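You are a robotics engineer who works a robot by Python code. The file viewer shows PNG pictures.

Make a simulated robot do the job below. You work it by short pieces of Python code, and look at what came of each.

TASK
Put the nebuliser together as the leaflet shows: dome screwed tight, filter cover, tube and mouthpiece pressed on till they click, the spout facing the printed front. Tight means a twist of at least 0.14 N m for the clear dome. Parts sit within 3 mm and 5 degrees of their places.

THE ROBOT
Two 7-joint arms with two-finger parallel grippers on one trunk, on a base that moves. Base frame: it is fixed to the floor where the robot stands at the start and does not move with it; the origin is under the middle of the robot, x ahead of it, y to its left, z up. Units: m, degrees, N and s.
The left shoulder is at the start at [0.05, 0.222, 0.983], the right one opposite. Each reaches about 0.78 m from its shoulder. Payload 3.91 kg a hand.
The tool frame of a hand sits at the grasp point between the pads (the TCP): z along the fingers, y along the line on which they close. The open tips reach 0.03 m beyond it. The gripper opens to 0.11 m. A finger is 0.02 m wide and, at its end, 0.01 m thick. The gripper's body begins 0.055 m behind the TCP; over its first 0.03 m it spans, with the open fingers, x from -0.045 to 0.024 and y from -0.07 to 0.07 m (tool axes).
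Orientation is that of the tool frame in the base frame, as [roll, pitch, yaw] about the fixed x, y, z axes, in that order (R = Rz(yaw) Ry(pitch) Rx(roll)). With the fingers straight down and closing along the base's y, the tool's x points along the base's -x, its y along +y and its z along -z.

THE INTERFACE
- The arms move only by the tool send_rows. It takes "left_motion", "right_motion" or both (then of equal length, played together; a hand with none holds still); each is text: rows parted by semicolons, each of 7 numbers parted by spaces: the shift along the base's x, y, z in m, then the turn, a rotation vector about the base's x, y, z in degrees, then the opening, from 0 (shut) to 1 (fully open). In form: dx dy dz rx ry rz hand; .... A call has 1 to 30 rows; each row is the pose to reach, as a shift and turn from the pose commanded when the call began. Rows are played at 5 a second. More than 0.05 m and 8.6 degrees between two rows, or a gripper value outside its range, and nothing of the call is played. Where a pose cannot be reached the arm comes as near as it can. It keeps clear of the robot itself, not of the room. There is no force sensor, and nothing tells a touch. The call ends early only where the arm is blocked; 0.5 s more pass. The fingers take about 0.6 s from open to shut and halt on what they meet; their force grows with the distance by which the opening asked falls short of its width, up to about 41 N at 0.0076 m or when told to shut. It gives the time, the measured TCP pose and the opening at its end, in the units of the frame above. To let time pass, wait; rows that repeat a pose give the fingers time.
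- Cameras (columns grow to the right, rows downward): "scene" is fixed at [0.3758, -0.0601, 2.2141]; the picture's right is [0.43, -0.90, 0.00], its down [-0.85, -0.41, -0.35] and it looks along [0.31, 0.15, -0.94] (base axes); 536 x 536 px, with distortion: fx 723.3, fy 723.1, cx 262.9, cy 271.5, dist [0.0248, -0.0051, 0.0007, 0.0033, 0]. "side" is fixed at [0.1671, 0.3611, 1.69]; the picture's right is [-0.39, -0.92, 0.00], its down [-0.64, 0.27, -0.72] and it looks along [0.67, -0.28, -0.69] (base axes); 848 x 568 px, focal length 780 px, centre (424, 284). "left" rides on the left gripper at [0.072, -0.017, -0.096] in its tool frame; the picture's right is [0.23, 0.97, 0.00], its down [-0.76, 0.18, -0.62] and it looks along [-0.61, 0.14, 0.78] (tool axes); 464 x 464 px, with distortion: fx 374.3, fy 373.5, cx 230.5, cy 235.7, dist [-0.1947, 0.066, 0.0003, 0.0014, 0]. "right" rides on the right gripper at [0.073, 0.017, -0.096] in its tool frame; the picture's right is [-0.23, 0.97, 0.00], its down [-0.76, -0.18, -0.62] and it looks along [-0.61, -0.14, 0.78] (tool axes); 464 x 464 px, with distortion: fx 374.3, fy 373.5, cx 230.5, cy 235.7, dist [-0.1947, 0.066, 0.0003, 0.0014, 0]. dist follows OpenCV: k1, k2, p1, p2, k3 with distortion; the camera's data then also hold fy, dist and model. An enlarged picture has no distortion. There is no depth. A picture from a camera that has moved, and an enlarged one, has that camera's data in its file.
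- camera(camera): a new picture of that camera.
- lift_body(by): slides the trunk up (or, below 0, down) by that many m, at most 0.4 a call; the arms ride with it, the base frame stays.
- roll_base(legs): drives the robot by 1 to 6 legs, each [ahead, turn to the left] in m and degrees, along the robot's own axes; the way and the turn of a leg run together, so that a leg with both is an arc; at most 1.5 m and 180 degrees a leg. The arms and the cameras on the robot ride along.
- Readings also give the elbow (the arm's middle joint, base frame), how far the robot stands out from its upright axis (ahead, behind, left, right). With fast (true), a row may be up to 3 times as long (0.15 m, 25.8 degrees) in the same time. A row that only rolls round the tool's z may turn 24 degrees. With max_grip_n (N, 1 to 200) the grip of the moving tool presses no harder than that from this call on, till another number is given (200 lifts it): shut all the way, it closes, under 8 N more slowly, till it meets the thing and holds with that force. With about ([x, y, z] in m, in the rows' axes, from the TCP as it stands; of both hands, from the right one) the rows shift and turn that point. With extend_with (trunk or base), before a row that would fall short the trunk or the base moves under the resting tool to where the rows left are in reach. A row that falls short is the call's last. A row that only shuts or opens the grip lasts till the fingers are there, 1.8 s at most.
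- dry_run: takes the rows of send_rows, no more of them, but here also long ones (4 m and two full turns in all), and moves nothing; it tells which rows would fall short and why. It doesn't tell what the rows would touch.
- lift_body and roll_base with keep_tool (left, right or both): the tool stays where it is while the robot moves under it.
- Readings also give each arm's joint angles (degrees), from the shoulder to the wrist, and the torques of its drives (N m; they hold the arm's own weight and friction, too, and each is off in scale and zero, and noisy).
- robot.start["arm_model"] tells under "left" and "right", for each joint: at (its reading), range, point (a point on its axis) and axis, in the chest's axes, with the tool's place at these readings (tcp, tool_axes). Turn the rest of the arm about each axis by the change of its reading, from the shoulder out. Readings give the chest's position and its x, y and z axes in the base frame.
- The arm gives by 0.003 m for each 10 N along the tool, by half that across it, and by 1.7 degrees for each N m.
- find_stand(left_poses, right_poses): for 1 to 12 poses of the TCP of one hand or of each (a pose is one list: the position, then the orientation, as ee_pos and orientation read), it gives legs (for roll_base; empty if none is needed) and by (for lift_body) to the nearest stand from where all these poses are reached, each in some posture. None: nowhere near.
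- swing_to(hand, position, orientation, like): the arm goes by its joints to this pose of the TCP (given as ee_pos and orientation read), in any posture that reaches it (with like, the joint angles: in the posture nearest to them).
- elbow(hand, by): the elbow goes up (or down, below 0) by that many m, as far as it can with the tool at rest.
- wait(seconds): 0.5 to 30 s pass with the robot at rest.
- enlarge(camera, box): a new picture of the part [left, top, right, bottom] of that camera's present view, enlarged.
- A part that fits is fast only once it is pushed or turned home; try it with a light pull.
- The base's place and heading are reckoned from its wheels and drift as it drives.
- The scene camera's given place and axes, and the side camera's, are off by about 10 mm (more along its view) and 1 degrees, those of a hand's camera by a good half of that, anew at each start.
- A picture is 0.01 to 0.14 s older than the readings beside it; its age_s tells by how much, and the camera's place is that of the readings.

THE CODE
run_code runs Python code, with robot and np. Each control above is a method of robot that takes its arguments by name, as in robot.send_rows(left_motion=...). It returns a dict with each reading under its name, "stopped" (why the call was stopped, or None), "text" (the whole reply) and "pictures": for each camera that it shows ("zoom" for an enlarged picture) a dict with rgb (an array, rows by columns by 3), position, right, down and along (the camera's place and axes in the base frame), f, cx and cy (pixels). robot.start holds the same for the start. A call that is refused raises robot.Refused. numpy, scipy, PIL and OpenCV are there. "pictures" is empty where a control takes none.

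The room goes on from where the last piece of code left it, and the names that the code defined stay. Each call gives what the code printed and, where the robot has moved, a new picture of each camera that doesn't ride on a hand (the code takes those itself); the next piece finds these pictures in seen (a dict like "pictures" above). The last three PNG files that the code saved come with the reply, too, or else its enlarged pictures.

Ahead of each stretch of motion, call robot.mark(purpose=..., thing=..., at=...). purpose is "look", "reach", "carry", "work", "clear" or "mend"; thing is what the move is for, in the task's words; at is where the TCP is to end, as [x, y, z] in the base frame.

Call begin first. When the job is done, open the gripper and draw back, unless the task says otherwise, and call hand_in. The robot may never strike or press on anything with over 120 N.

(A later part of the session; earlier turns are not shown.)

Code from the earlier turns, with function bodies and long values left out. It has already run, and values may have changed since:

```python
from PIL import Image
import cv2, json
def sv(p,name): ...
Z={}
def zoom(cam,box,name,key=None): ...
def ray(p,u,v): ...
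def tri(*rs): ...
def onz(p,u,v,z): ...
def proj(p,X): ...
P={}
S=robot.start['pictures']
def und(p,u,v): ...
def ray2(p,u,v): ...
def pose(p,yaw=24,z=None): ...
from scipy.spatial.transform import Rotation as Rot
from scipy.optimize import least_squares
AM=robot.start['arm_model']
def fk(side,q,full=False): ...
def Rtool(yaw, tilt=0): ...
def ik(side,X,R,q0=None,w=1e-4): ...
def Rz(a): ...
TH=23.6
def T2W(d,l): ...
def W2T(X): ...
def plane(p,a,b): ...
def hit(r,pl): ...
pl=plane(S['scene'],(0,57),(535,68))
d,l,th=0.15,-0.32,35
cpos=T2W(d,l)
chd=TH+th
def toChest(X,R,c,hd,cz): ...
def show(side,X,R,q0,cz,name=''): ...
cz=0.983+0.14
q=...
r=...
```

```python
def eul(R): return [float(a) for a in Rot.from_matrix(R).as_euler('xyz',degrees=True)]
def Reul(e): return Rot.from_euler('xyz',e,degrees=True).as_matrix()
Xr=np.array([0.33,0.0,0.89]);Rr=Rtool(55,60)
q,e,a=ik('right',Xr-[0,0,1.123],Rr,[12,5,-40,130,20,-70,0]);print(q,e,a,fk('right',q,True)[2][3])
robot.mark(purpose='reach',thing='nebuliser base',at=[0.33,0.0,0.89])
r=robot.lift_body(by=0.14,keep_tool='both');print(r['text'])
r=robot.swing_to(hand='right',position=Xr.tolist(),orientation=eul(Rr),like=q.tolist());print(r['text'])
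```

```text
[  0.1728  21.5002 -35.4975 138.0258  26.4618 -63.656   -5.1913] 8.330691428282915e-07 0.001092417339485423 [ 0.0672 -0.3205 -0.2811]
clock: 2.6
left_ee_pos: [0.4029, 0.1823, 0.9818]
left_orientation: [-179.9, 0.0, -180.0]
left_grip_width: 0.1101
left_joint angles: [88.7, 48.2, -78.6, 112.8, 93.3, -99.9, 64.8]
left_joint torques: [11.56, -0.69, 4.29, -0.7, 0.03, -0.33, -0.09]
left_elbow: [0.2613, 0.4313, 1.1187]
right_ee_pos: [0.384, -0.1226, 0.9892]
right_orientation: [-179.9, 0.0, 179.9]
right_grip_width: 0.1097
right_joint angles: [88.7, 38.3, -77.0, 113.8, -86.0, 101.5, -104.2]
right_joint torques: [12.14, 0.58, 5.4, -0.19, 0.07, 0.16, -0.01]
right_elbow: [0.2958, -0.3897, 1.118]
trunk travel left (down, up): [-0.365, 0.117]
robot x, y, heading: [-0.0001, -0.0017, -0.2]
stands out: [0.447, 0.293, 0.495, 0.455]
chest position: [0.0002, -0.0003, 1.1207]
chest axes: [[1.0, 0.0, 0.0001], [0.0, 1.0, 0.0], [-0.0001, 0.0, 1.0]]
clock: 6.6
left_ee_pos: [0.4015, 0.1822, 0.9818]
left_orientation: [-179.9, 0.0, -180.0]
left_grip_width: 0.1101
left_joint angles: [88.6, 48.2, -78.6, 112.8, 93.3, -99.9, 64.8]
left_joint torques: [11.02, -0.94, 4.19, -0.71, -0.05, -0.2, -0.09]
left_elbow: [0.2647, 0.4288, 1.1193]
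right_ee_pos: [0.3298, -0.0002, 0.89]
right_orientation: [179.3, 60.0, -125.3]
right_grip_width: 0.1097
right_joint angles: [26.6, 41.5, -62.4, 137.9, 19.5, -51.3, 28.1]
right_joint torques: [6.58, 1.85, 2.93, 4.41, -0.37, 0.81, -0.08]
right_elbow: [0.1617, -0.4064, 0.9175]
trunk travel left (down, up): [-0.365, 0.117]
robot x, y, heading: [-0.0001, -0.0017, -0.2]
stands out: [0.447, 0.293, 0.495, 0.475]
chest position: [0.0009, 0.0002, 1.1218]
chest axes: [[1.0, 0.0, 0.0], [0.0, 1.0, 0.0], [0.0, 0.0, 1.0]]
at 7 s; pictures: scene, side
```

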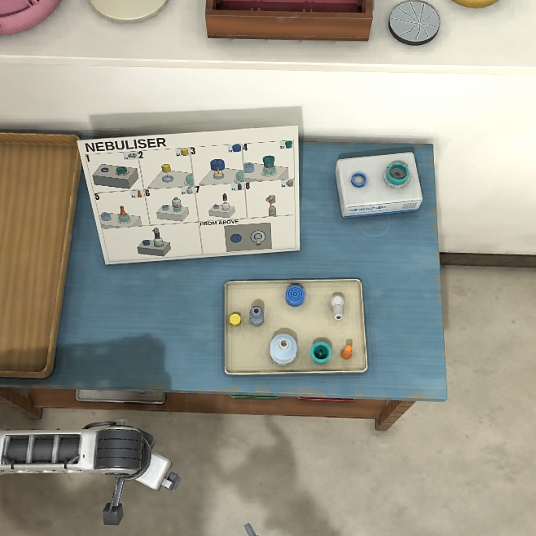

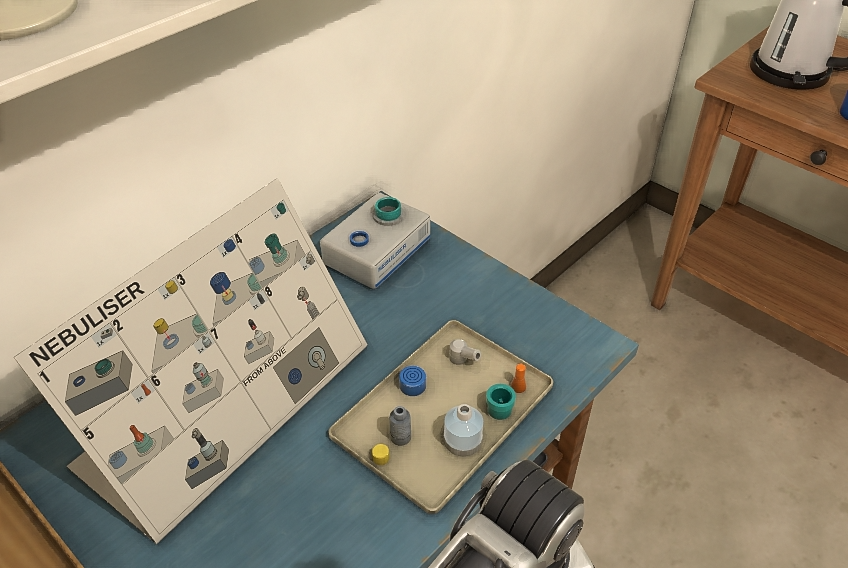

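```python
r=robot.elbow(hand='right',by=-0.07)
print(r['stopped'],r['right_elbow'],r['right_joint angles'],r['stands out'])
def sim(x,y,h,legs):
    out=[]
    for s,t in legs:
        for i in range(20):
            hm=np.radians(h+t/40);x+=s/20*np.cos(hm);y+=s/20*np.sin(hm);h+=t/20;out.append((x,y,h))
    return np.array(out)
s0=W2T([0,-0.0017,0]);h0=-0.2-TH
def f(v):
    legs=[[v[0],-75-h0],[v[1],0],[0.40*np.radians(75),75],[0.25*np.radians(35),35]]
    o=sim(*s0,h0,legs)[-1];return [o[0]-0.15,o[1]+0.32]
v=least_squares(f,[0.1,0.4]).x
legs=[[v[0],-75-h0],[v[1],0],[0.40*np.radians(75),75],[0.25*np.radians(35),35]]
o=sim(*s0,h0,legs);print(legs,o[::5])
dist=np.hypot(np.minimum(o[:,0],0),np.minimum(o[:,1],0));print(dist[:60].min())
if r['stands out'][3]<0.45:
    robot.mark(purpose='reach',thing='nebuliser parts',at=[1.1,-0.07,0.98])
    r=robot.roll_base(legs=[[float(v[0]),float(-75-h0)],[float(v[1]),0],[float(0.40*np.radians(75)),75]]);print(r['text'])
```

```text
None [0.0801, -0.3362, 0.8506] [2.5, 24.4, -37.6, 137.9, 26.9, -62.0, -2.0] [0.447, 0.293, 0.495, 0.403]
[[np.float64(0.12456547889223846), -51.2], [np.float64(0.5513336012583082), 0], [np.float64(0.5235987755982989), 75], [np.float64(0.15271630954950383), 35]] [[ -0.5953   0.5527 -26.36  ]
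 [ -0.5692   0.5359 -39.16  ]
 [ -0.5474   0.5137 -51.96  ]
 [ -0.5311   0.4872 -64.76  ]
 [ -0.5154   0.4372 -75.    ]
 [ -0.4797   0.3041 -75.    ]
 [ -0.4441   0.171  -75.    ]
 [ -0.4084   0.0378 -75.    ]
 [ -0.3722  -0.0937 -71.25  ]
 [ -0.3108  -0.2087 -52.5   ]
 [ -0.2157  -0.2978 -33.75  ]
 [ -0.0969  -0.3516 -15.    ]
 [  0.0142  -0.3651   1.75  ]
 [  0.0522  -0.361   10.5   ]
 [  0.089   -0.3512  19.25  ]
 [  0.124   -0.3359  28.    ]]
0.36459601430091865
clock: 16.6
left_ee_pos: [1.2061, -0.2568, 0.9833]
left_orientation: [-179.9, 0.0, -154.1]
left_grip_width: 0.1101
left_joint angles: [88.6, 48.2, -78.5, 112.7, 93.3, -99.9, 64.8]
left_joint torques: [11.6, -1.55, 4.23, -0.66, -0.05, -0.25, -0.05]
left_elbow: [0.9739, -0.0945, 1.1215]
right_ee_pos: [1.2234, -0.4526, 0.8887]
right_orientation: [179.9, 60.1, -99.0]
right_grip_width: 0.1097
right_joint angles: [2.6, 24.5, -37.7, 138.0, 26.6, -61.9, -1.7]
right_joint torques: [4.5, 0.62, 1.51, 5.35, -0.03, 0.97, -0.04]
right_elbow: [1.1414, -0.8626, 0.8483]
trunk travel left (down, up): [-0.365, 0.118]
robot x, y, heading: [0.9223, -0.5974, 26.1]
stands out: [0.447, 0.293, 0.495, 0.404]
chest position: [0.9258, -0.5971, 1.1234]
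chest axes: [[0.8996, 0.4366, 0.0002], [-0.4366, 0.8996, 0.0001], [-0.0001, -0.0002, 1.0]]
cut short: leg 3
at 17 s; pictures: scene, side
```

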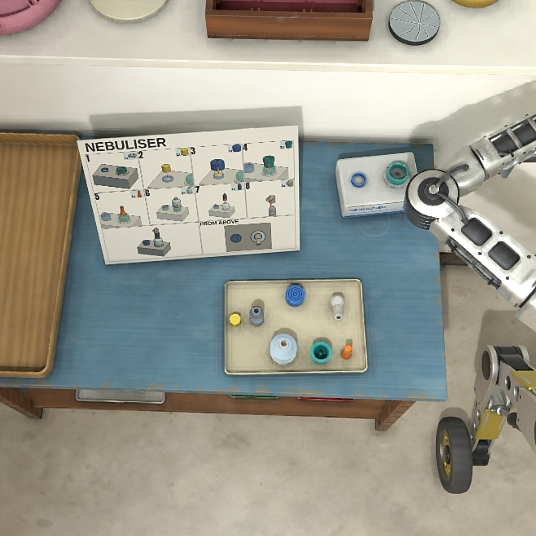

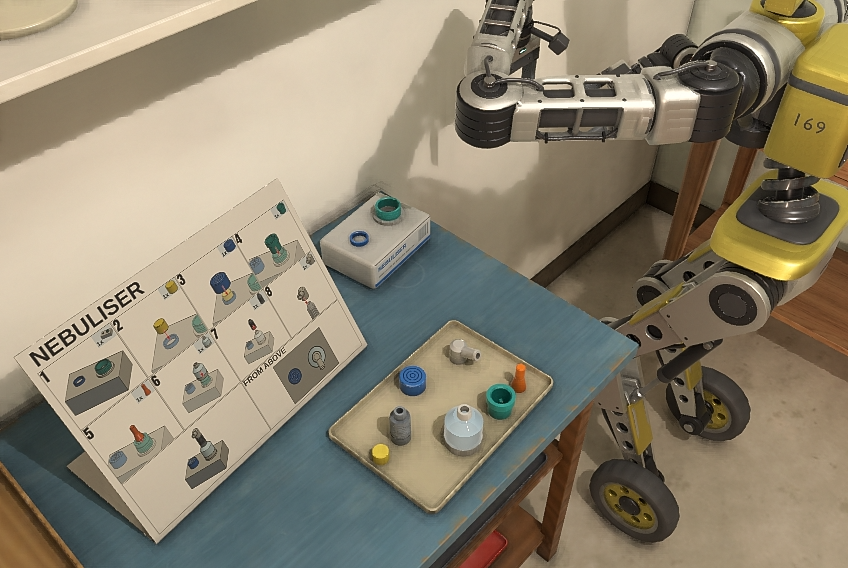

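```python
print(r['stopped'], r.keys())
zoom('scene',[380,320,536,500],'a.png','k1');zoom('side',[540,230,800,560],'b.png','k2')
p=robot.camera(camera='left')['pictures']['left'];sv(p,'c.png');Z['l1']=p
c=np.array(r['robot x, y, heading']);print(W2T([c[0],c[1],0]))
```

```text
None dict_keys(['stopped', 'text', 'clock', 'left_ee_pos', 'left_orientation', 'left_grip_width', 'left_joint angles', 'left_joint torques', 'left_elbow', 'right_ee_pos', 'right_orientation', 'right_grip_width', 'right_joint angles', 'right_joint torques', 'right_elbow', 'trunk travel left (down, up)', 'robot x, y, heading', 'stands out', 'chest position', 'chest axes', 'cut short', 'pictures'])
[ 0.0057 -0.3598]
at 17 s; pictures: a.png, b.png, c.png
```

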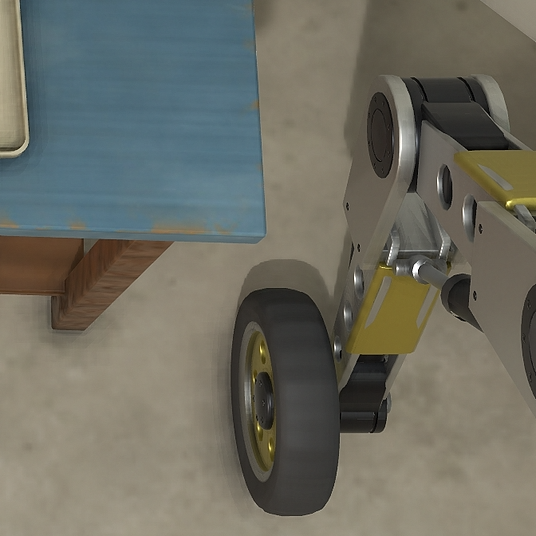

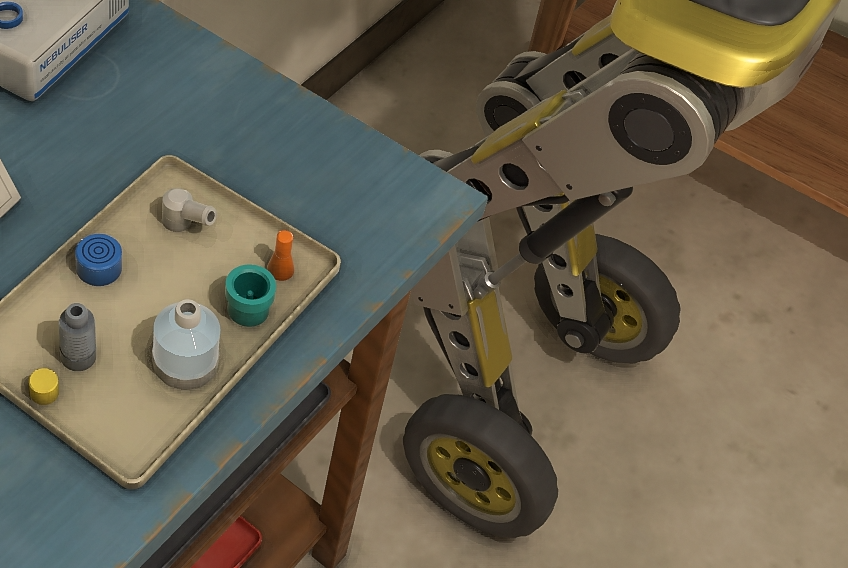

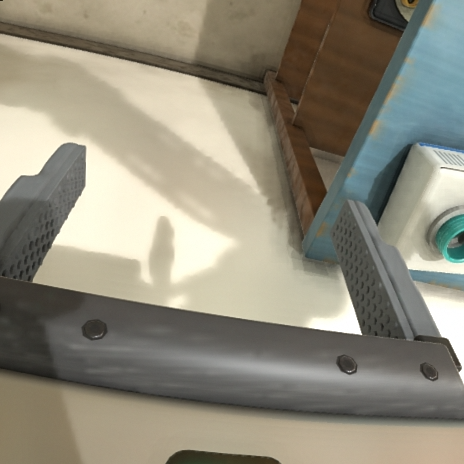

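```python
x,e=tri(ray(Z['k1'],264,400),ray(Z['k2'],470,471));print('hub',x,e,W2T(x))
x,e=tri(ray2(S['scene'],432,188),ray2(S['side'],489,80));print('elbow',x,e,W2T(x))
for z in (0.3,0.35,0.4,0.45):
    print(z,'knee hub',W2T(onz(Z['k1'],380,132,z)),'front',W2T(onz(Z['k1'],388,76,z+0.02)))
print('leg foot',W2T(onz(Z['k1'],85,330,0)),W2T(onz(Z['k2'],345,566,0)))
print('corner',W2T(onz(Z['k1'],266,236,0.785)),W2T(onz(Z['k2'],486,198,0.785)))
x=onz(Z['l1'],*und(Z['l1'],304,258),0.785);print('far corner by hand cam',W2T(x))
x=onz(Z['l1'],*und(Z['l1'],434,0),0.785);print('edge by hand cam',W2T(x))
x=onz(Z['l1'],*und(Z['l1'],100,55),0.06);print('wall by hand cam',W2T(x))
x=onz(Z['l1'],*und(Z['l1'],270,72),0.0);print('back leg by hand cam',W2T(x))
```

```text
hub [ 0.8131 -0.4102  0.1571] [np.float64(0.01733899154232789), np.float64(0.017338991542328142)] [-0.0194 -0.1445]
elbow [ 0.9693 -0.0704  1.1823] [np.float64(0.005910084586398588), np.float64(0.0059100845863985585)] [0.2598 0.1043]
0.3 knee hub [ 0.1866 -0.2299] front [ 0.2334 -0.2347]
0.35 knee hub [ 0.1744 -0.2147] front [ 0.2199 -0.2193]
0.4 knee hub [ 0.1622 -0.1996] front [ 0.2063 -0.2038]
0.45 knee hub [ 0.15   -0.1844] front [ 0.1928 -0.1883]
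leg foot [ 0.0449 -0.0088] [ 0.0704 -0.0051]
corner [-0.0046 -0.0022] [0.0167 0.0081]
far corner by hand cam [ 0.5643 -0.0358]
edge by hand cam [ 0.3065 -0.0352]
wall by hand cam [ 0.6138 -0.462 ]
back leg by hand cam [ 0.5601 -0.0036]
at 17 s; pictures: none, as the robot has not moved
```

```python
robot.mark(purpose='reach',thing='nebuliser parts',at=[1.08,-0.07,0.98])
r=robot.roll_base(legs=[[0.135,31]]);print(r['text'])
LOG=[]
def hand(name=None,key=None,side='left'):
    r=robot.camera(camera=side);p=r['pictures'][side]
    p['ee']=np.array(r[side+'_ee_pos']) if side+'_ee_pos' in r else None
    if name: sv(p,name)
    if key: Z[key]=p
    return p
p=hand('a.png','l2');print({k:v for k,v in p.items() if k!='rgb'})
```

```text
clock: 18.6
left_ee_pos: [1.0886, -0.069, 0.9826]
left_orientation: [-179.9, -0.1, -122.4]
left_grip_width: 0.1101
left_joint angles: [88.5, 48.2, -78.5, 112.7, 93.2, -99.9, 64.7]
left_joint torques: [11.62, -0.72, 4.11, -0.29, 0.02, -0.32, -0.06]
left_elbow: [0.8028, -0.056, 1.1204]
right_ee_pos: [1.2042, -0.2275, 0.8912]
right_orientation: [179.8, 60.2, -67.4]
right_grip_width: 0.1097
right_joint angles: [2.6, 24.4, -37.8, 137.9, 26.5, -61.9, -1.7]
right_joint torques: [4.08, 0.57, 1.49, 5.2, -0.01, 0.98, -0.04]
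right_elbow: [1.3509, -0.6204, 0.8491]
trunk travel left (down, up): [-0.365, 0.118]
robot x, y, heading: [1.0277, -0.5053, 57.6]
stands out: [0.448, 0.293, 0.495, 0.403]
chest position: [1.0276, -0.5073, 1.1229]
chest axes: [[0.5355, 0.8445, -0.0001], [-0.8445, 0.5355, 0.0], [0.0, 0.0001, 1.0]]
{'position': array([ 1.0634, -0.1384,  1.0772]), 'right': array([-0.9439,  0.3303, -0.0002]), 'down': array([0.2589, 0.7402, 0.6205]), 'along': array([ 0.205 ,  0.5856, -0.7842]), 'f': 374.3, 'cx': 230.5, 'cy': 235.7, 'fy': 373.5, 'dist': array([-0.1947,  0.066 ,  0.0003,  0.0014,  0.    ]), 'model': 'radial', 'age_s': 0.041, 'ee': None}
at 19 s; pictures: scene, side, a.png
```

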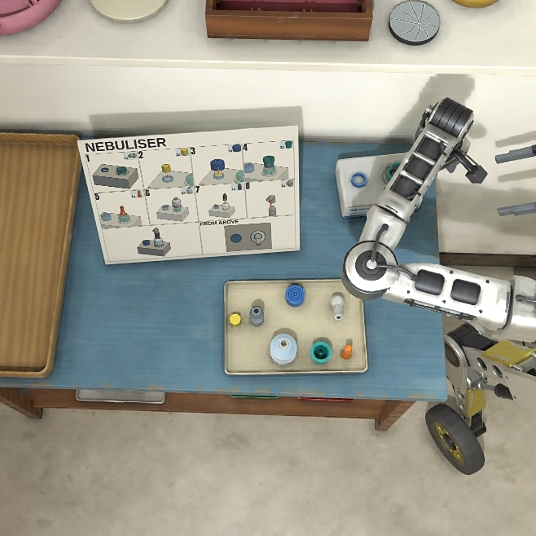

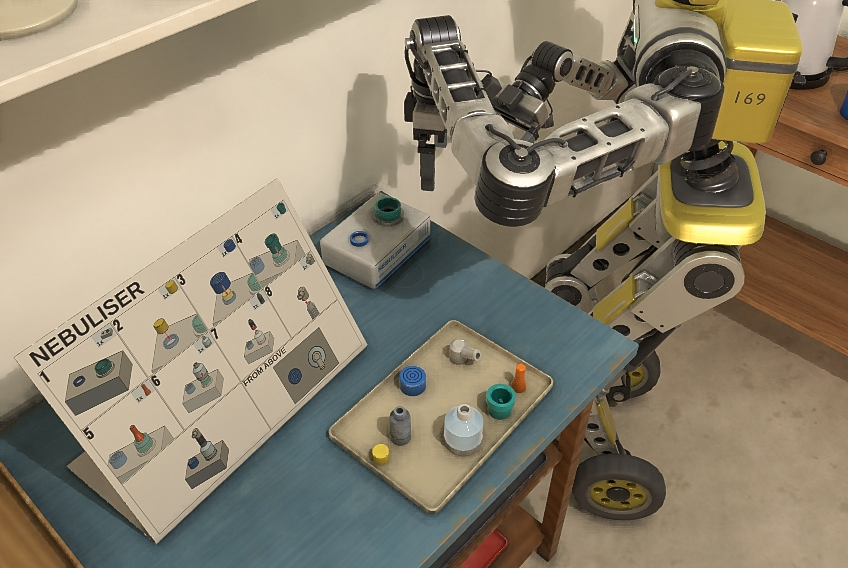

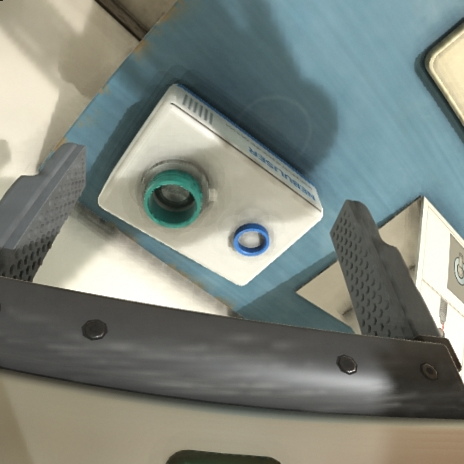

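```python
ST={'left':(np.array(r['left_ee_pos']),Reul(r['left_orientation'])),'right':(np.array(r['right_ee_pos']),Reul(r['right_orientation']))}
LAST=r
def hz(box,name,key,side='left'):
    p=zoom(side,box,name,key);p['cam']=side;return p
hz([120,140,230,250],'a.png','h0_green');hz([210,200,290,280],'b.png','h0_blue');hz([90,70,330,310],'c.png','h0_unit')
hz([30,130,110,210],'d.png','h0_fa');hz([315,190,395,270],'e.png','h0_fb')
def mont(keys,name,cols=2):
    ims=[Z[k]['rgb'] if isinstance(k,str) else k for k in keys]
    h=max(i.shape[0] for i in ims);w=max(i.shape[1] for i in ims);rows=(len(ims)+cols-1)//cols
    M=np.zeros((h*rows,w*cols,3),np.uint8)
    for i,m in enumerate(ims): M[(i//cols)*h:(i//cols)*h+m.shape[0],(i%cols)*w:(i%cols)*w+m.shape[1]]=m
    Image.fromarray(M).save(name)
import os
for n in 'abcde': os.remove(n+'.png')
mont(['h0_green','h0_blue'],'a.png');mont(['h0_fa','h0_fb'],'b.png');mont(['h0_unit'],'c.png',1)
for k in ['h0_green','h0_blue','h0_fa']: print({a:b for a,b in Z[k].items() if a!='rgb'})
```

```text
{'position': array([ 1.0634, -0.1384,  1.0772]), 'right': array([-0.9439,  0.3303, -0.0002]), 'down': array([0.2589, 0.7402, 0.6205]), 'along': array([ 0.205 ,  0.5856, -0.7842]), 'f': 1528.9, 'cx': 465.8, 'cy': 404.2, 'age_s': 0.041, 'cam': 'left'}
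{'position': array([ 1.0634, -0.1384,  1.0772]), 'right': array([-0.9439,  0.3303, -0.0002]), 'down': array([0.2589, 0.7402, 0.6205]), 'along': array([ 0.205 ,  0.5856, -0.7842]), 'f': 2150.2, 'cx': 119.1, 'cy': 206.9, 'age_s': 0.041, 'cam': 'left'}
{'position': array([ 1.0634, -0.1384,  1.0772]), 'right': array([-0.9439,  0.3303, -0.0002]), 'down': array([0.2589, 0.7402, 0.6205]), 'along': array([ 0.205 ,  0.5856, -0.7842]), 'f': 1862.3, 'cx': 1077.1, 'cy': 582.0, 'age_s': 0.041, 'cam': 'left'}
at 19 s; pictures: a.png, b.png, c.png
```

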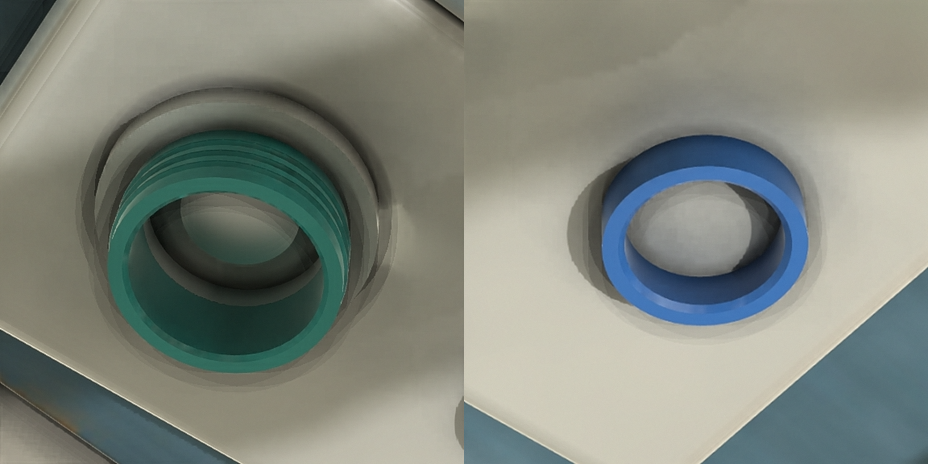

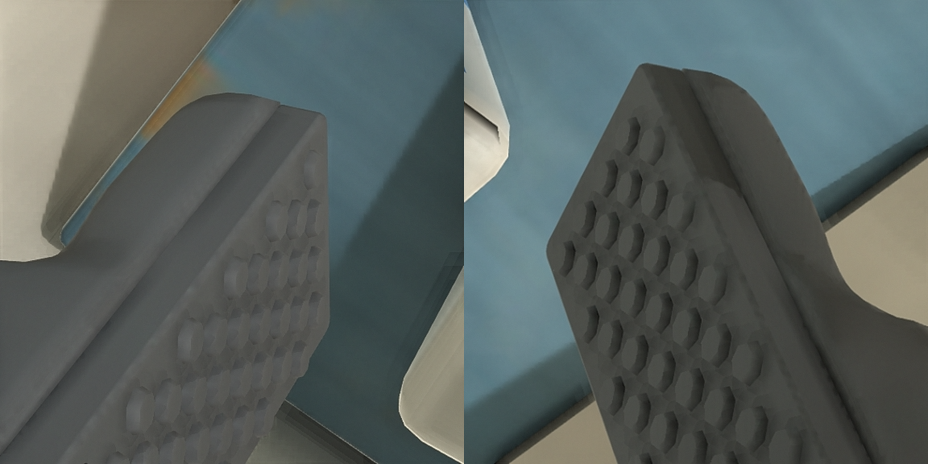

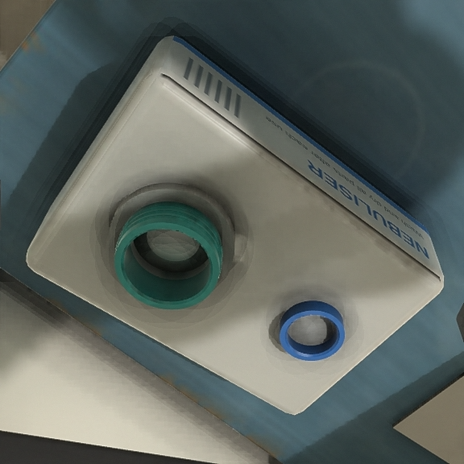

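```python
from scipy.ndimage import map_coordinates, gaussian_filter
def camR(p):
    M=np.stack([p['right'],p['down'],p['along']],1).astype(float);u,_,vt=np.linalg.svd(M);return u@vt
p=Z['h0_fa'];X,R=ST['left']
print(R.T@(p['position']-X),(R.T@camR(p)).T)
CM_t=np.array([0.072,-0.017,-0.096])
CM_R=R.T@camR(p)
tips=[('h0_fa',327,112,[0.01,-0.055,0.03]),('h0_fa',329,328,[-0.01,-0.055,0.03]),('h0_fb',177,61,[0.01,0.055,0.03]),('h0_fb',81,248,[-0.01,0.055,0.03])]
for k,u,v,T in tips:
    o,dv=ray(Z[k],u,v);o=R.T@(o-X);dv=R.T@dv
    print(k,(u,v),proj(Z[k],X+R@np.array(T)).round(1),'on y plane',o+dv*(T[1]-o[1])/dv[1],'on z plane',o+dv*(T[2]-o[2])/dv[2])
zoom('side',[395,100,475,200],'a.png','s_fing0')
print(proj(Z['s_fing0'],X+R@np.array([0.01,0.065,0.03])),proj(Z['s_fing0'],X+R@np.array([-0.01,0.065,0.03])))
```

```text
[ 0.0723 -0.0161 -0.0944] [[ 0.2269  0.9739 -0.0011]
 [-0.7627  0.177  -0.6221]
 [-0.6057  0.142   0.7829]]
h0_fa (327, 112) [327.4  52.8] on y plane [ 0.0057 -0.055   0.0297] on z plane [ 0.0055 -0.0551  0.03  ]
h0_fa (329, 328) [331.9 298.5] on y plane [-0.0122 -0.055   0.0292] on z plane [-0.0127 -0.0553  0.03  ]
h0_fb (177, 61) [304.7  22.6] on y plane [-0.0031  0.055   0.0448] on z plane [0.0049 0.0474 0.03  ]
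h0_fb (81, 248) [187.4 237.3] on y plane [-0.0231  0.055   0.045 ] on z plane [-0.0128  0.0474  0.03  ]
[512.5092 583.0034] [439.3276 575.397 ]
at 19 s; pictures: a.png
```

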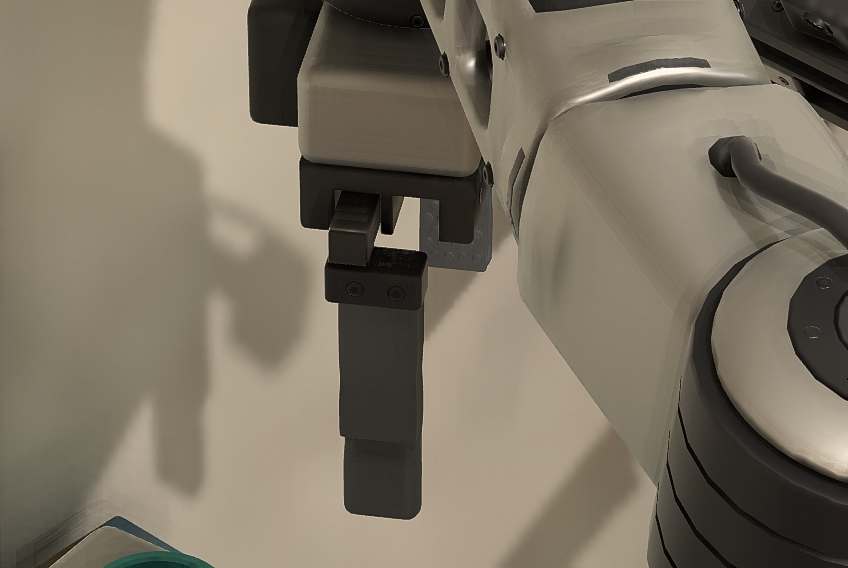

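```python
def circ(C,r,ang): 
    a=np.radians(ang);return np.stack([C[0]+r*np.cos(a),C[1]+r*np.sin(a),np.full(len(a),C[2])],1)
def backz(p,uv,z):
    uv=np.atleast_2d(uv)
    d=np.array(p['along'])[None]+np.outer((uv[:,0]-p['cx'])/p['f'],p['right'])+np.outer((uv[:,1]-p['cy'])/p['f'],p['down'])
    o=np.array(p['position']);return o+d*((z-o[2])/d[:,2])[:,None]
def fitc(p,uv,z,x0=None,rfix=None):
    X=backz(p,uv,z)[:,:2]
    if x0 is None:
        A=np.c_[2*X,np.ones(len(X))];s=np.linalg.lstsq(A,(X**2).sum(1),rcond=None)[0];x0=[s[0],s[1],np.sqrt(s[2]+s[0]**2+s[1]**2)]
    s=least_squares(lambda v:(np.hypot(*(X-v[:2]).T)-(rfix or v[2]))*1e3,x0,loss='soft_l1',f_scale=0.05)
    return np.array([s.x[0],s.x[1],z]),(rfix or s.x[2]),s.fun
def edges(p,C,r,ang,w):
    im=p.setdefault('_g',None)
    if im is None: im=p['_g']=gaussian_filter(p['rgb'].astype(float),(0.8,0.8,0))
    a=proj(p,circ(C,r,ang));t=proj(p,circ(C,r,ang+0.5))-proj(p,circ(C,r,ang-0.5));t/=np.linalg.norm(t,axis=1)[:,None]
    n=np.c_[t[:,1],-t[:,0]];s=np.arange(-w-.5,w+.51,0.25)
    out=[];H,W=im.shape[:2]
    for ai,ni,ti in zip(a,n,t):
        if not(3<ai[0]<W-4 and 3<ai[1]<H-4): continue
        pr=0
        for k in (-1.5,0,1.5):
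            q=ai+k*ti+s[:,None]*ni
            pr=pr+np.stack([map_coordinates(im[...,c],[q[:,1]-.5,q[:,0]-.5],order=1,mode='nearest') for c in range(3)],1)/3
        g=np.linalg.norm(pr[4:]-pr[:-4],axis=1);j=g.argmax()
        if g[j]<1.5 or j in (0,len(g)-1): continue
        dj=0.5*(g[j-1]-g[j+1])/(g[j-1]-2*g[j]+g[j+1]-1e-9)
        out.append(ai+(s[j+2]+dj*0.25)*ni)
    return np.array(out)
def rim(p,z,pts=None,C=None,r=None,ang=None,ws=(4,2.5,2),rfix=None):
    if isinstance(p,str): p=Z[p]
    if pts is not None: C,r,_=fitc(p,np.array(pts,float),z,rfix=rfix)
    if ang is None: ang=np.arange(0,360,4.)
    for w in ws:
        uv=edges(p,C,r,ang,w);C,r,res=fitc(p,uv,z,[C[0],C[1],r],rfix)
    ok=np.abs(res)<max(0.1,2.5*np.median(np.abs(res)))
    return dict(C=C,r=r,uv=uv[ok],n=int(ok.sum()),res=float(np.std(res[ok])))
def draw(p,cs,scale=1):
    if isinstance(p,str): p=Z[p]
    im=cv2.resize(p['rgb'],None,fx=scale,fy=scale,interpolation=cv2.INTER_CUBIC)
    for c in cs:
        for u,v in (c['uv'] if isinstance(c,dict) else c): cv2.circle(im,(int((u*scale-.5)*16),int((v*scale-.5)*16)),12,(255,0,0),-1,cv2.LINE_AA,4)
    return im
def crop(k,c,h,s=3):
    im=Z[k]['rgb'] if isinstance(k,str) else k
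    return cv2.warpAffine(im,np.array([[s,0,(h-c[0])*s+(s-1)/2],[0,s,(h-c[1])*s+(s-1)/2]],float),(int(2*h*s),int(2*h*s)),flags=cv2.INTER_CUBIC)
F={}
def add(k,name,z,pts,**kw):
    F[(k,name)]=c=rim(k,z,pts,**kw);print(k,name,c['C'],round(c['r']*2000,2),c['n'],round(c['res'],3))
add('h0_blue','blue',0.85,[(139,244),(344,247),(243,166),(243,324)])
add('side_base','blue',0.85,[(280,291),(370,291),(325,264),(325,319)])
add('sc_base','blue',0.85,[(115,233),(196,233),(155,199),(155,268)])
add('h0_green','green_in',0.862,[(129,270),(324,276),(225,192),(226,355)])
add('side_base','green_in',0.862,[(411,144),(513,144),(462,111),(462,175)])
add('sc_base','green_in',0.862,[(318,193),(410,193),(364,156),(364,232)])
add('side_trayL','tube_in',0.848,[(311,191),(345,191),(328,178),(328,205)])
add('sc_trayL','tube_in',0.848,[(192,191),(218,191),(205,179),(205,203)])
add('side_trayL','dome_in',0.857,[(614,185),(657,185),(635,169),(635,201)])
add('sc_trayL','dome_in',0.857,[(335,365),(369,365),(352,349),(352,381)])
add('side_trayL','filter',0.806,[(197,384),(279,384),(238,350),(238,418)])
add('sc_trayL','filter',0.806,[(61,235),(122,235),(91,206),(91,264)])
add('side_trayR','cup_in',0.820,[(429,358),(523,358),(476,322),(476,396)])
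add('sc_trayR','cup_in',0.820,[(208,411),(285,411),(247,375),(247,449)])
def show_fits(keys,name,h=70,cols=4):
    ims=[]
    for k in keys:
        c=F[k];m=c['uv'].mean(0);hh=max(np.ptp(c['uv'],axis=0))*0.7;s=150/hh
        im=crop(k[0],m,hh,s)
        for u,v in c['uv']: cv2.circle(im,(int(((u-m[0]+hh)*s-.5)*16),int(((v-m[1]+hh)*s-.5)*16)),12,(255,0,0),-1,cv2.LINE_AA,4)
        ims.append(im)
    mont(ims,name,cols)
show_fits(list(F),'a.png')
```

```text
h0_blue blue [1.1094 0.0436 0.85  ] 28.21 89 0.02
side_base blue [1.1219 0.0793 0.85  ] 31.43 81 0.07
sc_base blue [1.1104 0.0671 0.85  ] 30.63 59 0.127
h0_green green_in [ 1.1487 -0.0168  0.862 ] 32.75 87 0.035
side_base green_in [1.1686 0.0099 0.862 ] 36.35 80 0.064
sc_base green_in [ 1.1535 -0.002   0.862 ] 34.13 45 0.23
side_trayL tube_in [0.7653 0.1464 0.848 ] 9.61 87 0.029
sc_trayL tube_in [0.7533 0.1354 0.848 ] 9.68 90 0.03
side_trayL dome_in [0.7276 0.0689 0.857 ] 12.0 87 0.04
sc_trayL dome_in [0.7145 0.0578 0.857 ] 12.08 90 0.034
side_trayL filter [0.7425 0.1838 0.806 ] 22.71 74 0.071
sc_trayL filter [0.7306 0.1726 0.806 ] 23.04 81 0.044
side_trayR cup_in [ 0.7542 -0.001   0.82  ] 27.66 84 0.045
sc_trayR cup_in [ 0.7397 -0.0125  0.82  ] 27.8 88 0.038
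at 19 s; pictures: a.png
```

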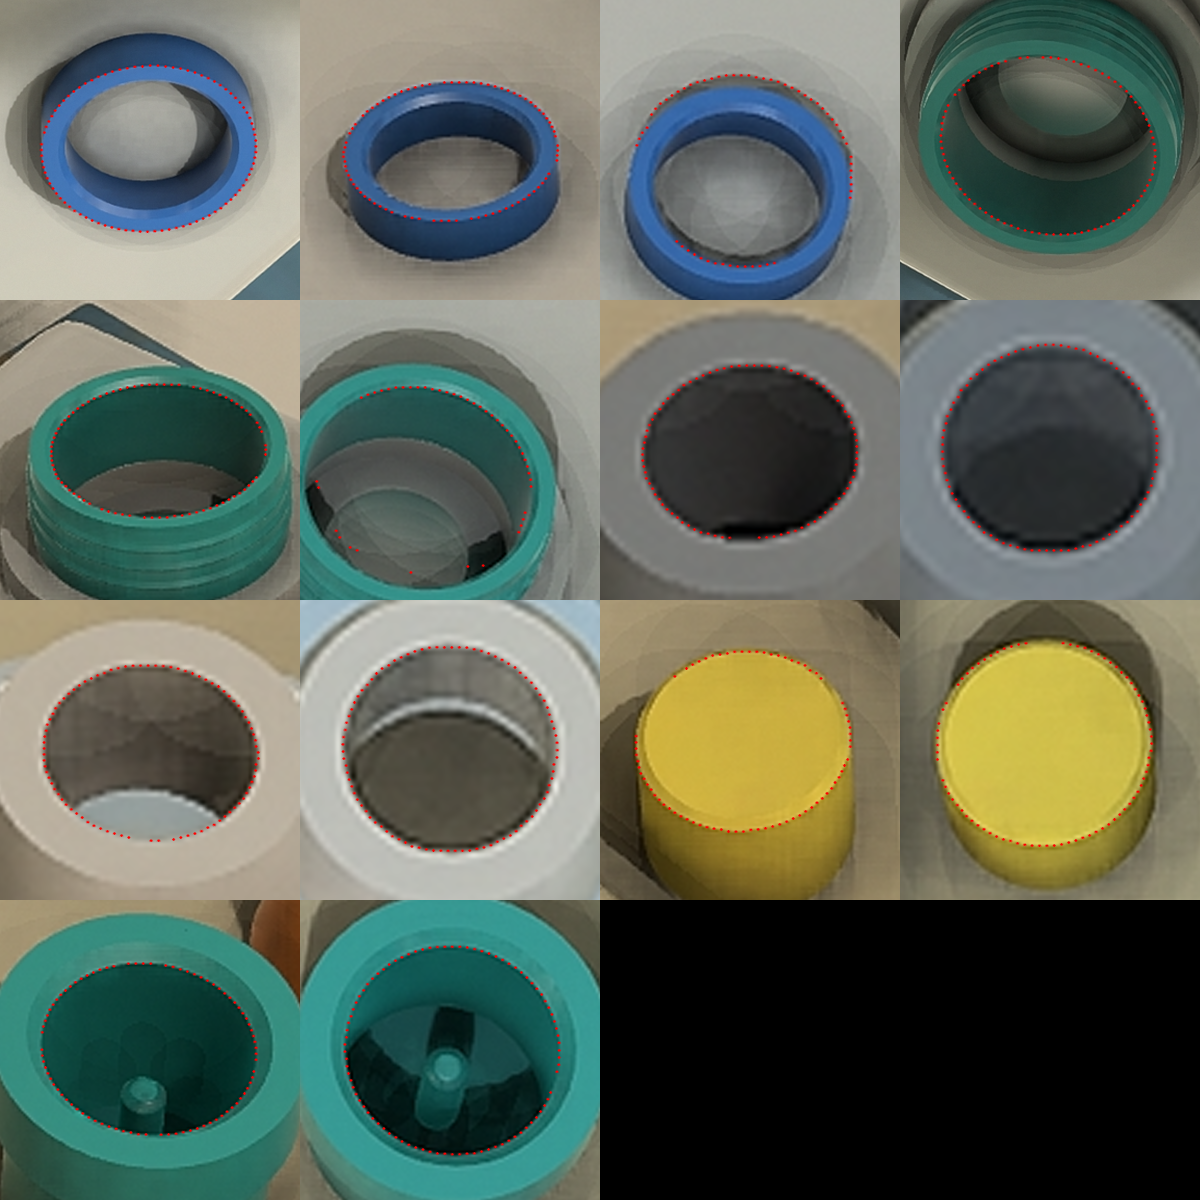

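```python
add('sc_base','blue',0.85,[(115,233),(196,233),(155,199),(155,268)],ws=(1.5,1.2))
add('sc_base','green_in',0.862,[(318,193),(410,193),(364,156),(364,236)],ws=(1.5,1.2))
add('sc_trayR','cover_c',0.81,[(69,101),(147,101),(108,65),(108,137)],ws=(2,1.5))
add('side_trayR','cover_c',0.81,[(12,262),(105,262),(58,226),(58,299)],ws=(2,1.5))
show_fits([('sc_base','blue'),('sc_base','green_in'),('sc_trayR','cover_c'),('side_trayR','cover_c')],'a.png')
for k in Z:
    if k.startswith('side') or k.startswith('s_'): Z[k]['cam']='side'
    if k.startswith('sc_'): Z[k]['cam']='scene'
zoom('scene',[480,135,536,225],'b.png','sc_rf')['cam']='scene'
pp=Z['start_left'];print(Reul(robot.start['left_orientation']).T@camR(pp))
```

```text
sc_base blue [1.108  0.0666 0.85  ] 31.41 78 0.054
sc_base green_in [ 1.1521 -0.0019  0.862 ] 36.53 66 0.048
sc_trayR cover_c [0.8306 0.0849 0.81  ] 28.39 89 0.037
side_trayR cover_c [0.844  0.0964 0.81  ] 28.27 84 0.043
[[ 0.2285 -0.7614 -0.6066]
 [ 0.9735  0.1781  0.1432]
 [-0.0009 -0.6233  0.782 ]]
at 19 s; pictures: a.png, b.png
```

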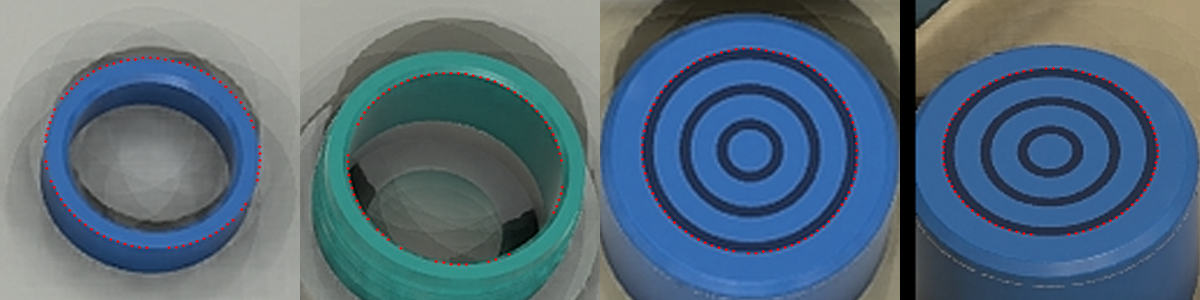

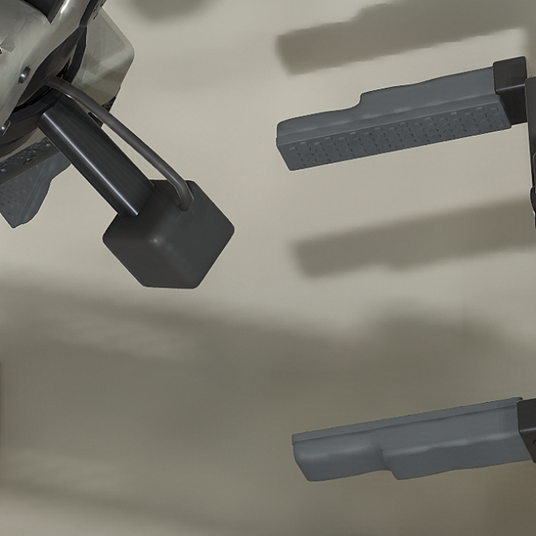

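```python
az,tl=np.radians(13.2),np.radians(38.5)
NR=np.stack([[np.sin(az),np.cos(az),0],[-np.cos(tl)*np.cos(az),np.cos(tl)*np.sin(az),-np.sin(tl)],[-np.sin(tl)*np.cos(az),np.sin(tl)*np.sin(az),np.cos(tl)]],1);Nt=np.array([0.072,-0.017,-0.096])
def toolpose(p):
    R=camR(p)@NR.T;return np.array(p['position'])-R@Nt,R
POSE={'h0':toolpose(Z['h0_fa']),'r0':ST['right']}
for k in Z:
    if k.startswith('h0_'): Z[k]['pose']='h0'
print(POSE['h0'][0],eul(POSE['h0'][1]))
TP=[(k,u,v,'h0',T,1.5) for k,u,v,T in tips]   # tool points: picture,u,v,pose,point,sigma px
TP+=[('s_fing0',420,520,'h0',[0.009,0.064,0.03],5),('s_fing0',345,514,'h0',[-0.009,0.064,0.03],5),
     ('sc_rf',276,148,'r0',[0.01,-0.055,0.03],3),('sc_rf',291,171,'r0',[-0.01,-0.055,0.03],3),('sc_rf',291,435,'r0',[0.01,0.055,0.03],3)]
WP={'tl':[('sc_base',96,386),('side_base',401,431),('h0_unit',439,277)],'tr':[('sc_base',485,349),('side_base',658,197),('h0_unit',162,74)]}
CAL={'side':np.zeros(6),'scene':np.zeros(6),'left':np.zeros(6)};DP={};CI={};PT={}
def rv(v): return Rot.from_rotvec(v).as_matrix()
def posec(g,dp=None):
    X,R=POSE[g];e=(DP if dp is None else dp).get(g,np.zeros(6));return X+e[:3],rv(e[3:])@R
def cal(p,C=None,dp=None):
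    if isinstance(p,str): p=Z[p]
    C=CAL if C is None else C;e=C[p['cam']]
    if p['cam']=='left':
        X,R=posec(p['pose'],dp) if p.get('pose') else toolpose(p)
        o=X+R@(Nt+e[:3]);M=R@rv(e[3:])@NR
    else:
        if '_R' not in p: p['_R']=camR(p)
        o=np.array(p['position'])+e[:3];M=rv(e[3:])@p['_R']
    if '_g' not in p: p['_g']=gaussian_filter(p['rgb'].astype(float),(0.8,0.8,0))
    return dict(position=o,right=M[:,0],down=M[:,1],along=M[:,2],f=p['f'],cx=p['cx'],cy=p['cy'],rgb=p['rgb'],_g=p['_g'])
def BA(verbose=True):
    cn=sorted({n for k,n in F});pn=list(WP);gn=list(POSE);ca=list(CAL)
    for n in cn:
        if n not in CI:
            c=[F[k] for k in F if k[1]==n][0];CI[n]=np.r_[c['C'],c['r']]
    for n in pn:
        if n not in PT: PT[n]=tri(*[ray(cal(k),u,v) for k,u,v in WP[n]])[0]
    x0=np.concatenate([CAL[c] for c in ca]+[DP.get(g,np.zeros(6)) for g in gn]+[CI[n] for n in cn]+[PT[n] for n in pn])
    def un(x):
        i=0;o=[]
        for names,m in ((ca,6),(gn,6),(cn,4),(pn,3)):
            o.append({n:x[i+m*j:i+m*j+m] for j,n in enumerate(names)});i+=m*len(names)
        return o
    def f(x,rep=False):
        C,dp,ci,pt=un(x);res=[];cc={}
        def g(k):
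            if k not in cc: cc[k]=cal(k,C,dp)
            return cc[k]
        res+=[C['left']/np.r_[[.005]*3,[.01]*3],C['side']/np.r_[.04,.04,.012,.017,.017,.05],C['scene']/np.r_[.04,.04,.015,.017,.017,.05]]
        res+=[dp[n]/np.r_[[.0008]*3,[.0015]*3] for n in gn]
        for (k,n),c in F.items():
            uv=c['uv'][::4];X=backz(g(k),uv,ci[n][2]);e=np.hypot(*(X[:,:2]-ci[n][:2]).T)-ci[n][3]
            res.append(e/(0.0002 if Z[k]['cam']=='left' else 0.0003))
            if rep and np.abs(e).max()>0.0003: print(k,n,'max mm',round(np.abs(e).max()*1e3,2))
        for n in pn:
            for k,u,v in WP[n]:
                e=proj(g(k),pt[n])-[u,v];res.append(e/2)
                if rep and np.abs(e).max()>2: print(k,n,e.round(1))
        for k,u,v,gp,T,s in TP:
            X,R=posec(gp,dp);e=proj(g(k),X+R@np.array(T))-[u,v];res.append(e/s)
            if rep and np.abs(e).max()>s: print(k,T,e.round(1))
        return np.concatenate(res)
    s=least_squares(f,x0,x_scale=0.001,loss='soft_l1',f_scale=2,max_nfev=40)
    C,dp,ci,pt=un(s.x);CAL.update(C);DP.update(dp);CI.update(ci);PT.update(pt)
    sd=un(np.sqrt(np.diag(np.linalg.pinv(s.jac.T@s.jac))))
    if verbose:
        f(s.x,True)
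        for c in ca: print(c,(C[c][:3]*1e3).round(1),np.degrees(C[c][3:]).round(2),'sd',(sd[0][c][:3]*1e3).round(1))
        for g in gn: print(g,(dp[g][:3]*1e3).round(1),np.degrees(dp[g][3:]).round(2))
        for n in cn: print(n,ci[n][:3],'D',round(ci[n][3]*2e3,2),'sd',(sd[2][n][:3]*1e3).round(1))
        for n in pn: print(n,pt[n])
BA()
```

```text
[ 1.0877 -0.0688  0.981 ] [-179.95705967286008, -0.1417809682780107, -122.48542022196284]
sc_base green_in max mm 0.33
h0_fa [0.01, -0.055, 0.03] [-0.5 -1.5]
h0_fa [-0.01, -0.055, 0.03] [1.7 3. ]
h0_fb [0.01, 0.055, 0.03] [ 1.2 -4.8]
h0_fb [-0.01, 0.055, 0.03] [-3.   4.1]
s_fing0 [-0.009, 0.064, 0.03] [ 7.5 -2.1]
sc_rf [0.01, -0.055, 0.03] [ 7.9 12.5]
sc_rf [-0.01, -0.055, 0.03] [-21.3 -36.6]
sc_rf [0.01, 0.055, 0.03] [9.4 8.5]
side [-29.8 -17.6   4.3] [0.13 0.42 0.11] sd [6.  6.3 5.6]
scene [-10.9 -28.8  -0.7] [0.46 0.02 0.66] sd [ 9.  10.5  8.6]
left [10.3  4.3 -7.3] [ 0.11 -0.21  0.01] sd [0.6 0.9 0.4]
h0 [-0.5 -1.6 -0.1] [-0.02  0.01 -0.03]
r0 [0.5 1.7 0.1] [ 0.01 -0.   -0.02]
blue [1.1068 0.0594 0.8286] D 31.89 sd [1.1 1.7 1.8]
cover_c [0.8254 0.0753 0.7861] D 28.89 sd [1.9 2.1 2.2]
cup_in [ 0.7338 -0.0249  0.7966] D 28.28 sd [2.3 2.2 2.7]
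dome_in [0.7078 0.0462 0.8331] D 12.29 sd [2.5 2.4 2.7]
filter [0.7234 0.1641 0.7794] D 23.44 sd [2.4 2.7 2.4]
green_in [ 1.1502 -0.0099  0.8441] D 36.78 sd [1.1 1.5 1.7]
tube_in [0.7467 0.1258 0.8233] D 9.86 sd [2.3 2.5 2.4]
tl [1.0414 0.0549 0.8159]
tr [ 1.1245 -0.0774  0.817 ]
at 19 s; pictures: none, as the robot has not moved
```

```python
TP=[t for t in TP if t[0]!='sc_rf']+[('sc_rf',276,148,'r0',[-0.01,-0.055,0.03],3),('sc_rf',291,171,'r0',[0.01,-0.055,0.03],3),('sc_rf',291,435,'r0',[-0.01,0.055,0.03],3)]
BA()
p=hand('a.png','r1',side='right');print({k:v for k,v in p.items() if k!='rgb'})
```

```text
h0_fa [0.01, -0.055, 0.03] [-0.5 -2.2]
h0_fa [-0.01, -0.055, 0.03] [1.7 2.2]
h0_fb [0.01, 0.055, 0.03] [ 1.4 -3.6]
h0_fb [-0.01, 0.055, 0.03] [-3.  5.]
s_fing0 [-0.009, 0.064, 0.03] [ 6.4 -0.1]
side [-25.2 -21.5   0.2] [0.16 0.35 0.26] sd [5.6 6.  5.4]
scene [ -5.2 -30.4  -6.6] [0.49 0.03 0.84] sd [8.2 9.8 8.1]
left [10.5  4.4 -7.2] [ 0.18 -0.28 -0.03] sd [0.6 0.8 0.4]
h0 [ 0.7 -0.2  0.4] [-0.02 -0.01  0.01]
r0 [-0.6  0.2 -0.4] [-0. -0.  0.]
blue [1.1078 0.0601 0.8302] D 31.75 sd [1.1 1.4 1.7]
cover_c [0.8281 0.0752 0.7875] D 28.74 sd [1.8 1.8 2.2]
cup_in [ 0.7372 -0.0248  0.7976] D 28.14 sd [2.2 1.8 2.6]
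dome_in [0.7112 0.0458 0.834 ] D 12.23 sd [2.3 2.1 2.6]
filter [0.7264 0.1632 0.7808] D 23.32 sd [2.3 2.4 2.3]
green_in [ 1.1512 -0.0087  0.8456] D 36.65 sd [1.  1.  1.6]
tube_in [0.7496 0.1251 0.8243] D 9.81 sd [2.2 2.2 2.4]
tl [1.0428 0.0554 0.8175]
tr [ 1.1258 -0.0759  0.8185]
{'position': array([ 1.2351, -0.3456,  0.874 ]), 'right': array([-0.9407, -0.2758,  0.1976]), 'down': array([ 0.2273, -0.0796,  0.9705]), 'along': array([-0.252 ,  0.9579,  0.1375]), 'f': 374.3, 'cx': 230.5, 'cy': 235.7, 'fy': 373.5, 'dist': array([-0.1947,  0.066 ,  0.0003,  0.0014,  0.    ]), 'model': 'radial', 'age_s': 0.043, 'ee': None}
at 19 s; pictures: a.png
```

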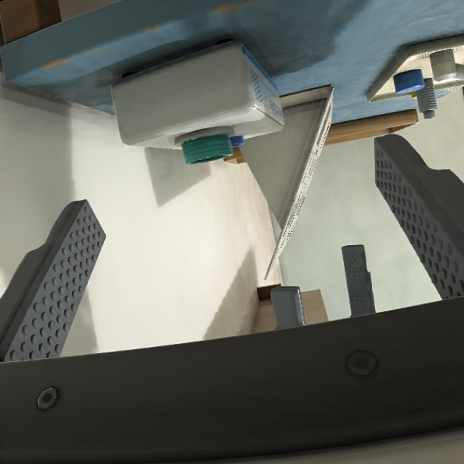

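```python
def rad(p,ax,u,v):
    o,d=ray(p,u,v);n=np.array([-d[1],d[0]]);n/=np.linalg.norm(n);return abs((np.array(ax[:2])-o[:2])@n)
def zat(p,ax,r,u,v,far=False):
    o,d=ray(p,u,v);a=d[:2]@d[:2];q=o[:2]-np.array(ax[:2]);b=q@d[:2];c=q@q-r*r
    t=(-b+(1 if far else -1)*np.sqrt(max(b*b-a*c,0)))/a;return o[2]+t*d[2]
def prof(k,ax,name,l,rr,fronts):
    p=cal(k);r=(rad(p,ax,*l)+rad(p,ax,*rr))/2
    print(name,'D',round(r*2e3,1),[round(zat(p,ax,r,*f),4) for f in fronts])
for n,a,b in [('nozzle',('sc_trayR',393,389),('side_trayR',570,223)),('mouth',('sc_trayR',336,132),('side_trayR',274,112)),('spout',('sc_trayR',341,227),('side_trayR',366,169)),('pin',('sc_trayR',244,419),('side_trayR',474,379))]:
    WP[n]=[a,b];PT[n],e=tri(ray(cal(a[0]),*a[1:]),ray(cal(b[0]),*b[1:]));print(n,PT[n],e)
prof('side_trayL',CI['filter'],'filter',(198,400),(279,400),[(239,418),(240,450)])
prof('side_trayR',CI['cover_c'],'cover',(-5,290),(122,290),[(58,315),(59,360)])
prof('side_trayL',CI['cover_c'],'cover',(326,55),(453,55),[(389,79),(390,124)])
prof('side_trayL',CI['tube_in'],'tube low',(282,315),(383,315),[(332,329),(333,357)])
prof('side_trayL',CI['tube_in'],'tube mid',(280,235),(380,235),[(331,257)])
prof('side_trayL',CI['tube_in'],'tube spigot',(298,205),(360,205),[(329,215),(330,241)])
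prof('side_trayL',CI['dome_in'],'dome low',(537,320),(721,320),[(628,383),(627,408)])
prof('side_trayL',CI['dome_in'],'dome body',(540,250),(724,250),[(631,317)])
prof('side_trayL',CI['dome_in'],'dome spigot',(599,200),(670,200),[(634,214),(633,240)])
prof('side_trayR',CI['cup_in'],'cup flange',(406,365),(546,365),[(475,411),(473,435)])
prof('side_trayR',CI['cup_in'],'cup body',(412,425),(528,425),[(470,472)])
prof('side_trayR',PT['nozzle'],'nozzle stem',(546,245),(591,245),[(569,241),(565,286)])
prof('side_trayR',PT['nozzle'],'nozzle base',(522,315),(596,320),[(558,345)])
prof('side_trayR',PT['mouth'],'mouth',(233,150),(315,135),[(272,153),(272,183),(272,211)])
prof('side_base',CI['blue'],'blue',(280,297),(370,297),[(326,319),(328,340)])
prof('side_base',CI['green_in'],'green',(401,160),(523,160),[(462,184),(463,217)])
prof('side_base',CI['green_in'],'flange',(387,180),(539,185),[(464,228),(465,240)])
mont([crop('side_trayR',(520,330),150,2),crop('side_trayR',(305,150),100,3),crop('side_trayL',(330,260),100,3),crop('side_trayL',(630,285),150,2)],'a.png')
```

```text
nozzle [ 0.7663 -0.0704  0.8089] [np.float64(0.0002314839954758051), np.float64(0.0002314839954756675)]
mouth [ 0.8524 -0.0094  0.7967] [np.float64(0.00018152894558605206), np.float64(0.00018152894558589992)]
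spout [ 0.8188 -0.0266  0.797 ] [np.float64(0.00011214109093917292), np.float64(0.00011214109093911814)]
pin [ 0.737  -0.0247  0.7885] [np.float64(4.891813493360557e-05), np.float64(4.8918134933368435e-05)]
filter D 23.5 [np.float64(0.7814), np.float64(0.7649)]
cover D 40.1 [np.float64(0.7866), np.float64(0.764)]
cover D 40.1 [np.float64(0.7863), np.float64(0.7637)]
tube low D 30.2 [np.float64(0.7783), np.float64(0.764)]
tube mid D 29.2 [np.float64(0.8133)]
tube spigot D 17.9 [np.float64(0.8258), np.float64(0.8133)]
dome low D 54.5 [np.float64(0.7764), np.float64(0.7635)]
dome body D 53.3 [np.float64(0.8086)]
dome spigot D 20.3 [np.float64(0.835), np.float64(0.8226)]
cup flange D 41.8 [np.float64(0.7999), np.float64(0.7881)]
cup body D 35.3 [np.float64(0.765)]
nozzle stem D 13.7 [np.float64(0.8084), np.float64(0.7865)]
nozzle base D 23.3 [np.float64(0.763)]
mouth D 26.3 [np.float64(0.7917), np.float64(0.7769), np.float64(0.7629)]
blue D 31.9 [np.float64(0.8321), np.float64(0.8222)]
green D 44.8 [np.float64(0.8447), np.float64(0.8292)]
flange D 56.0 [np.float64(0.8287), np.float64(0.823)]
at 19 s; pictures: a.png
```

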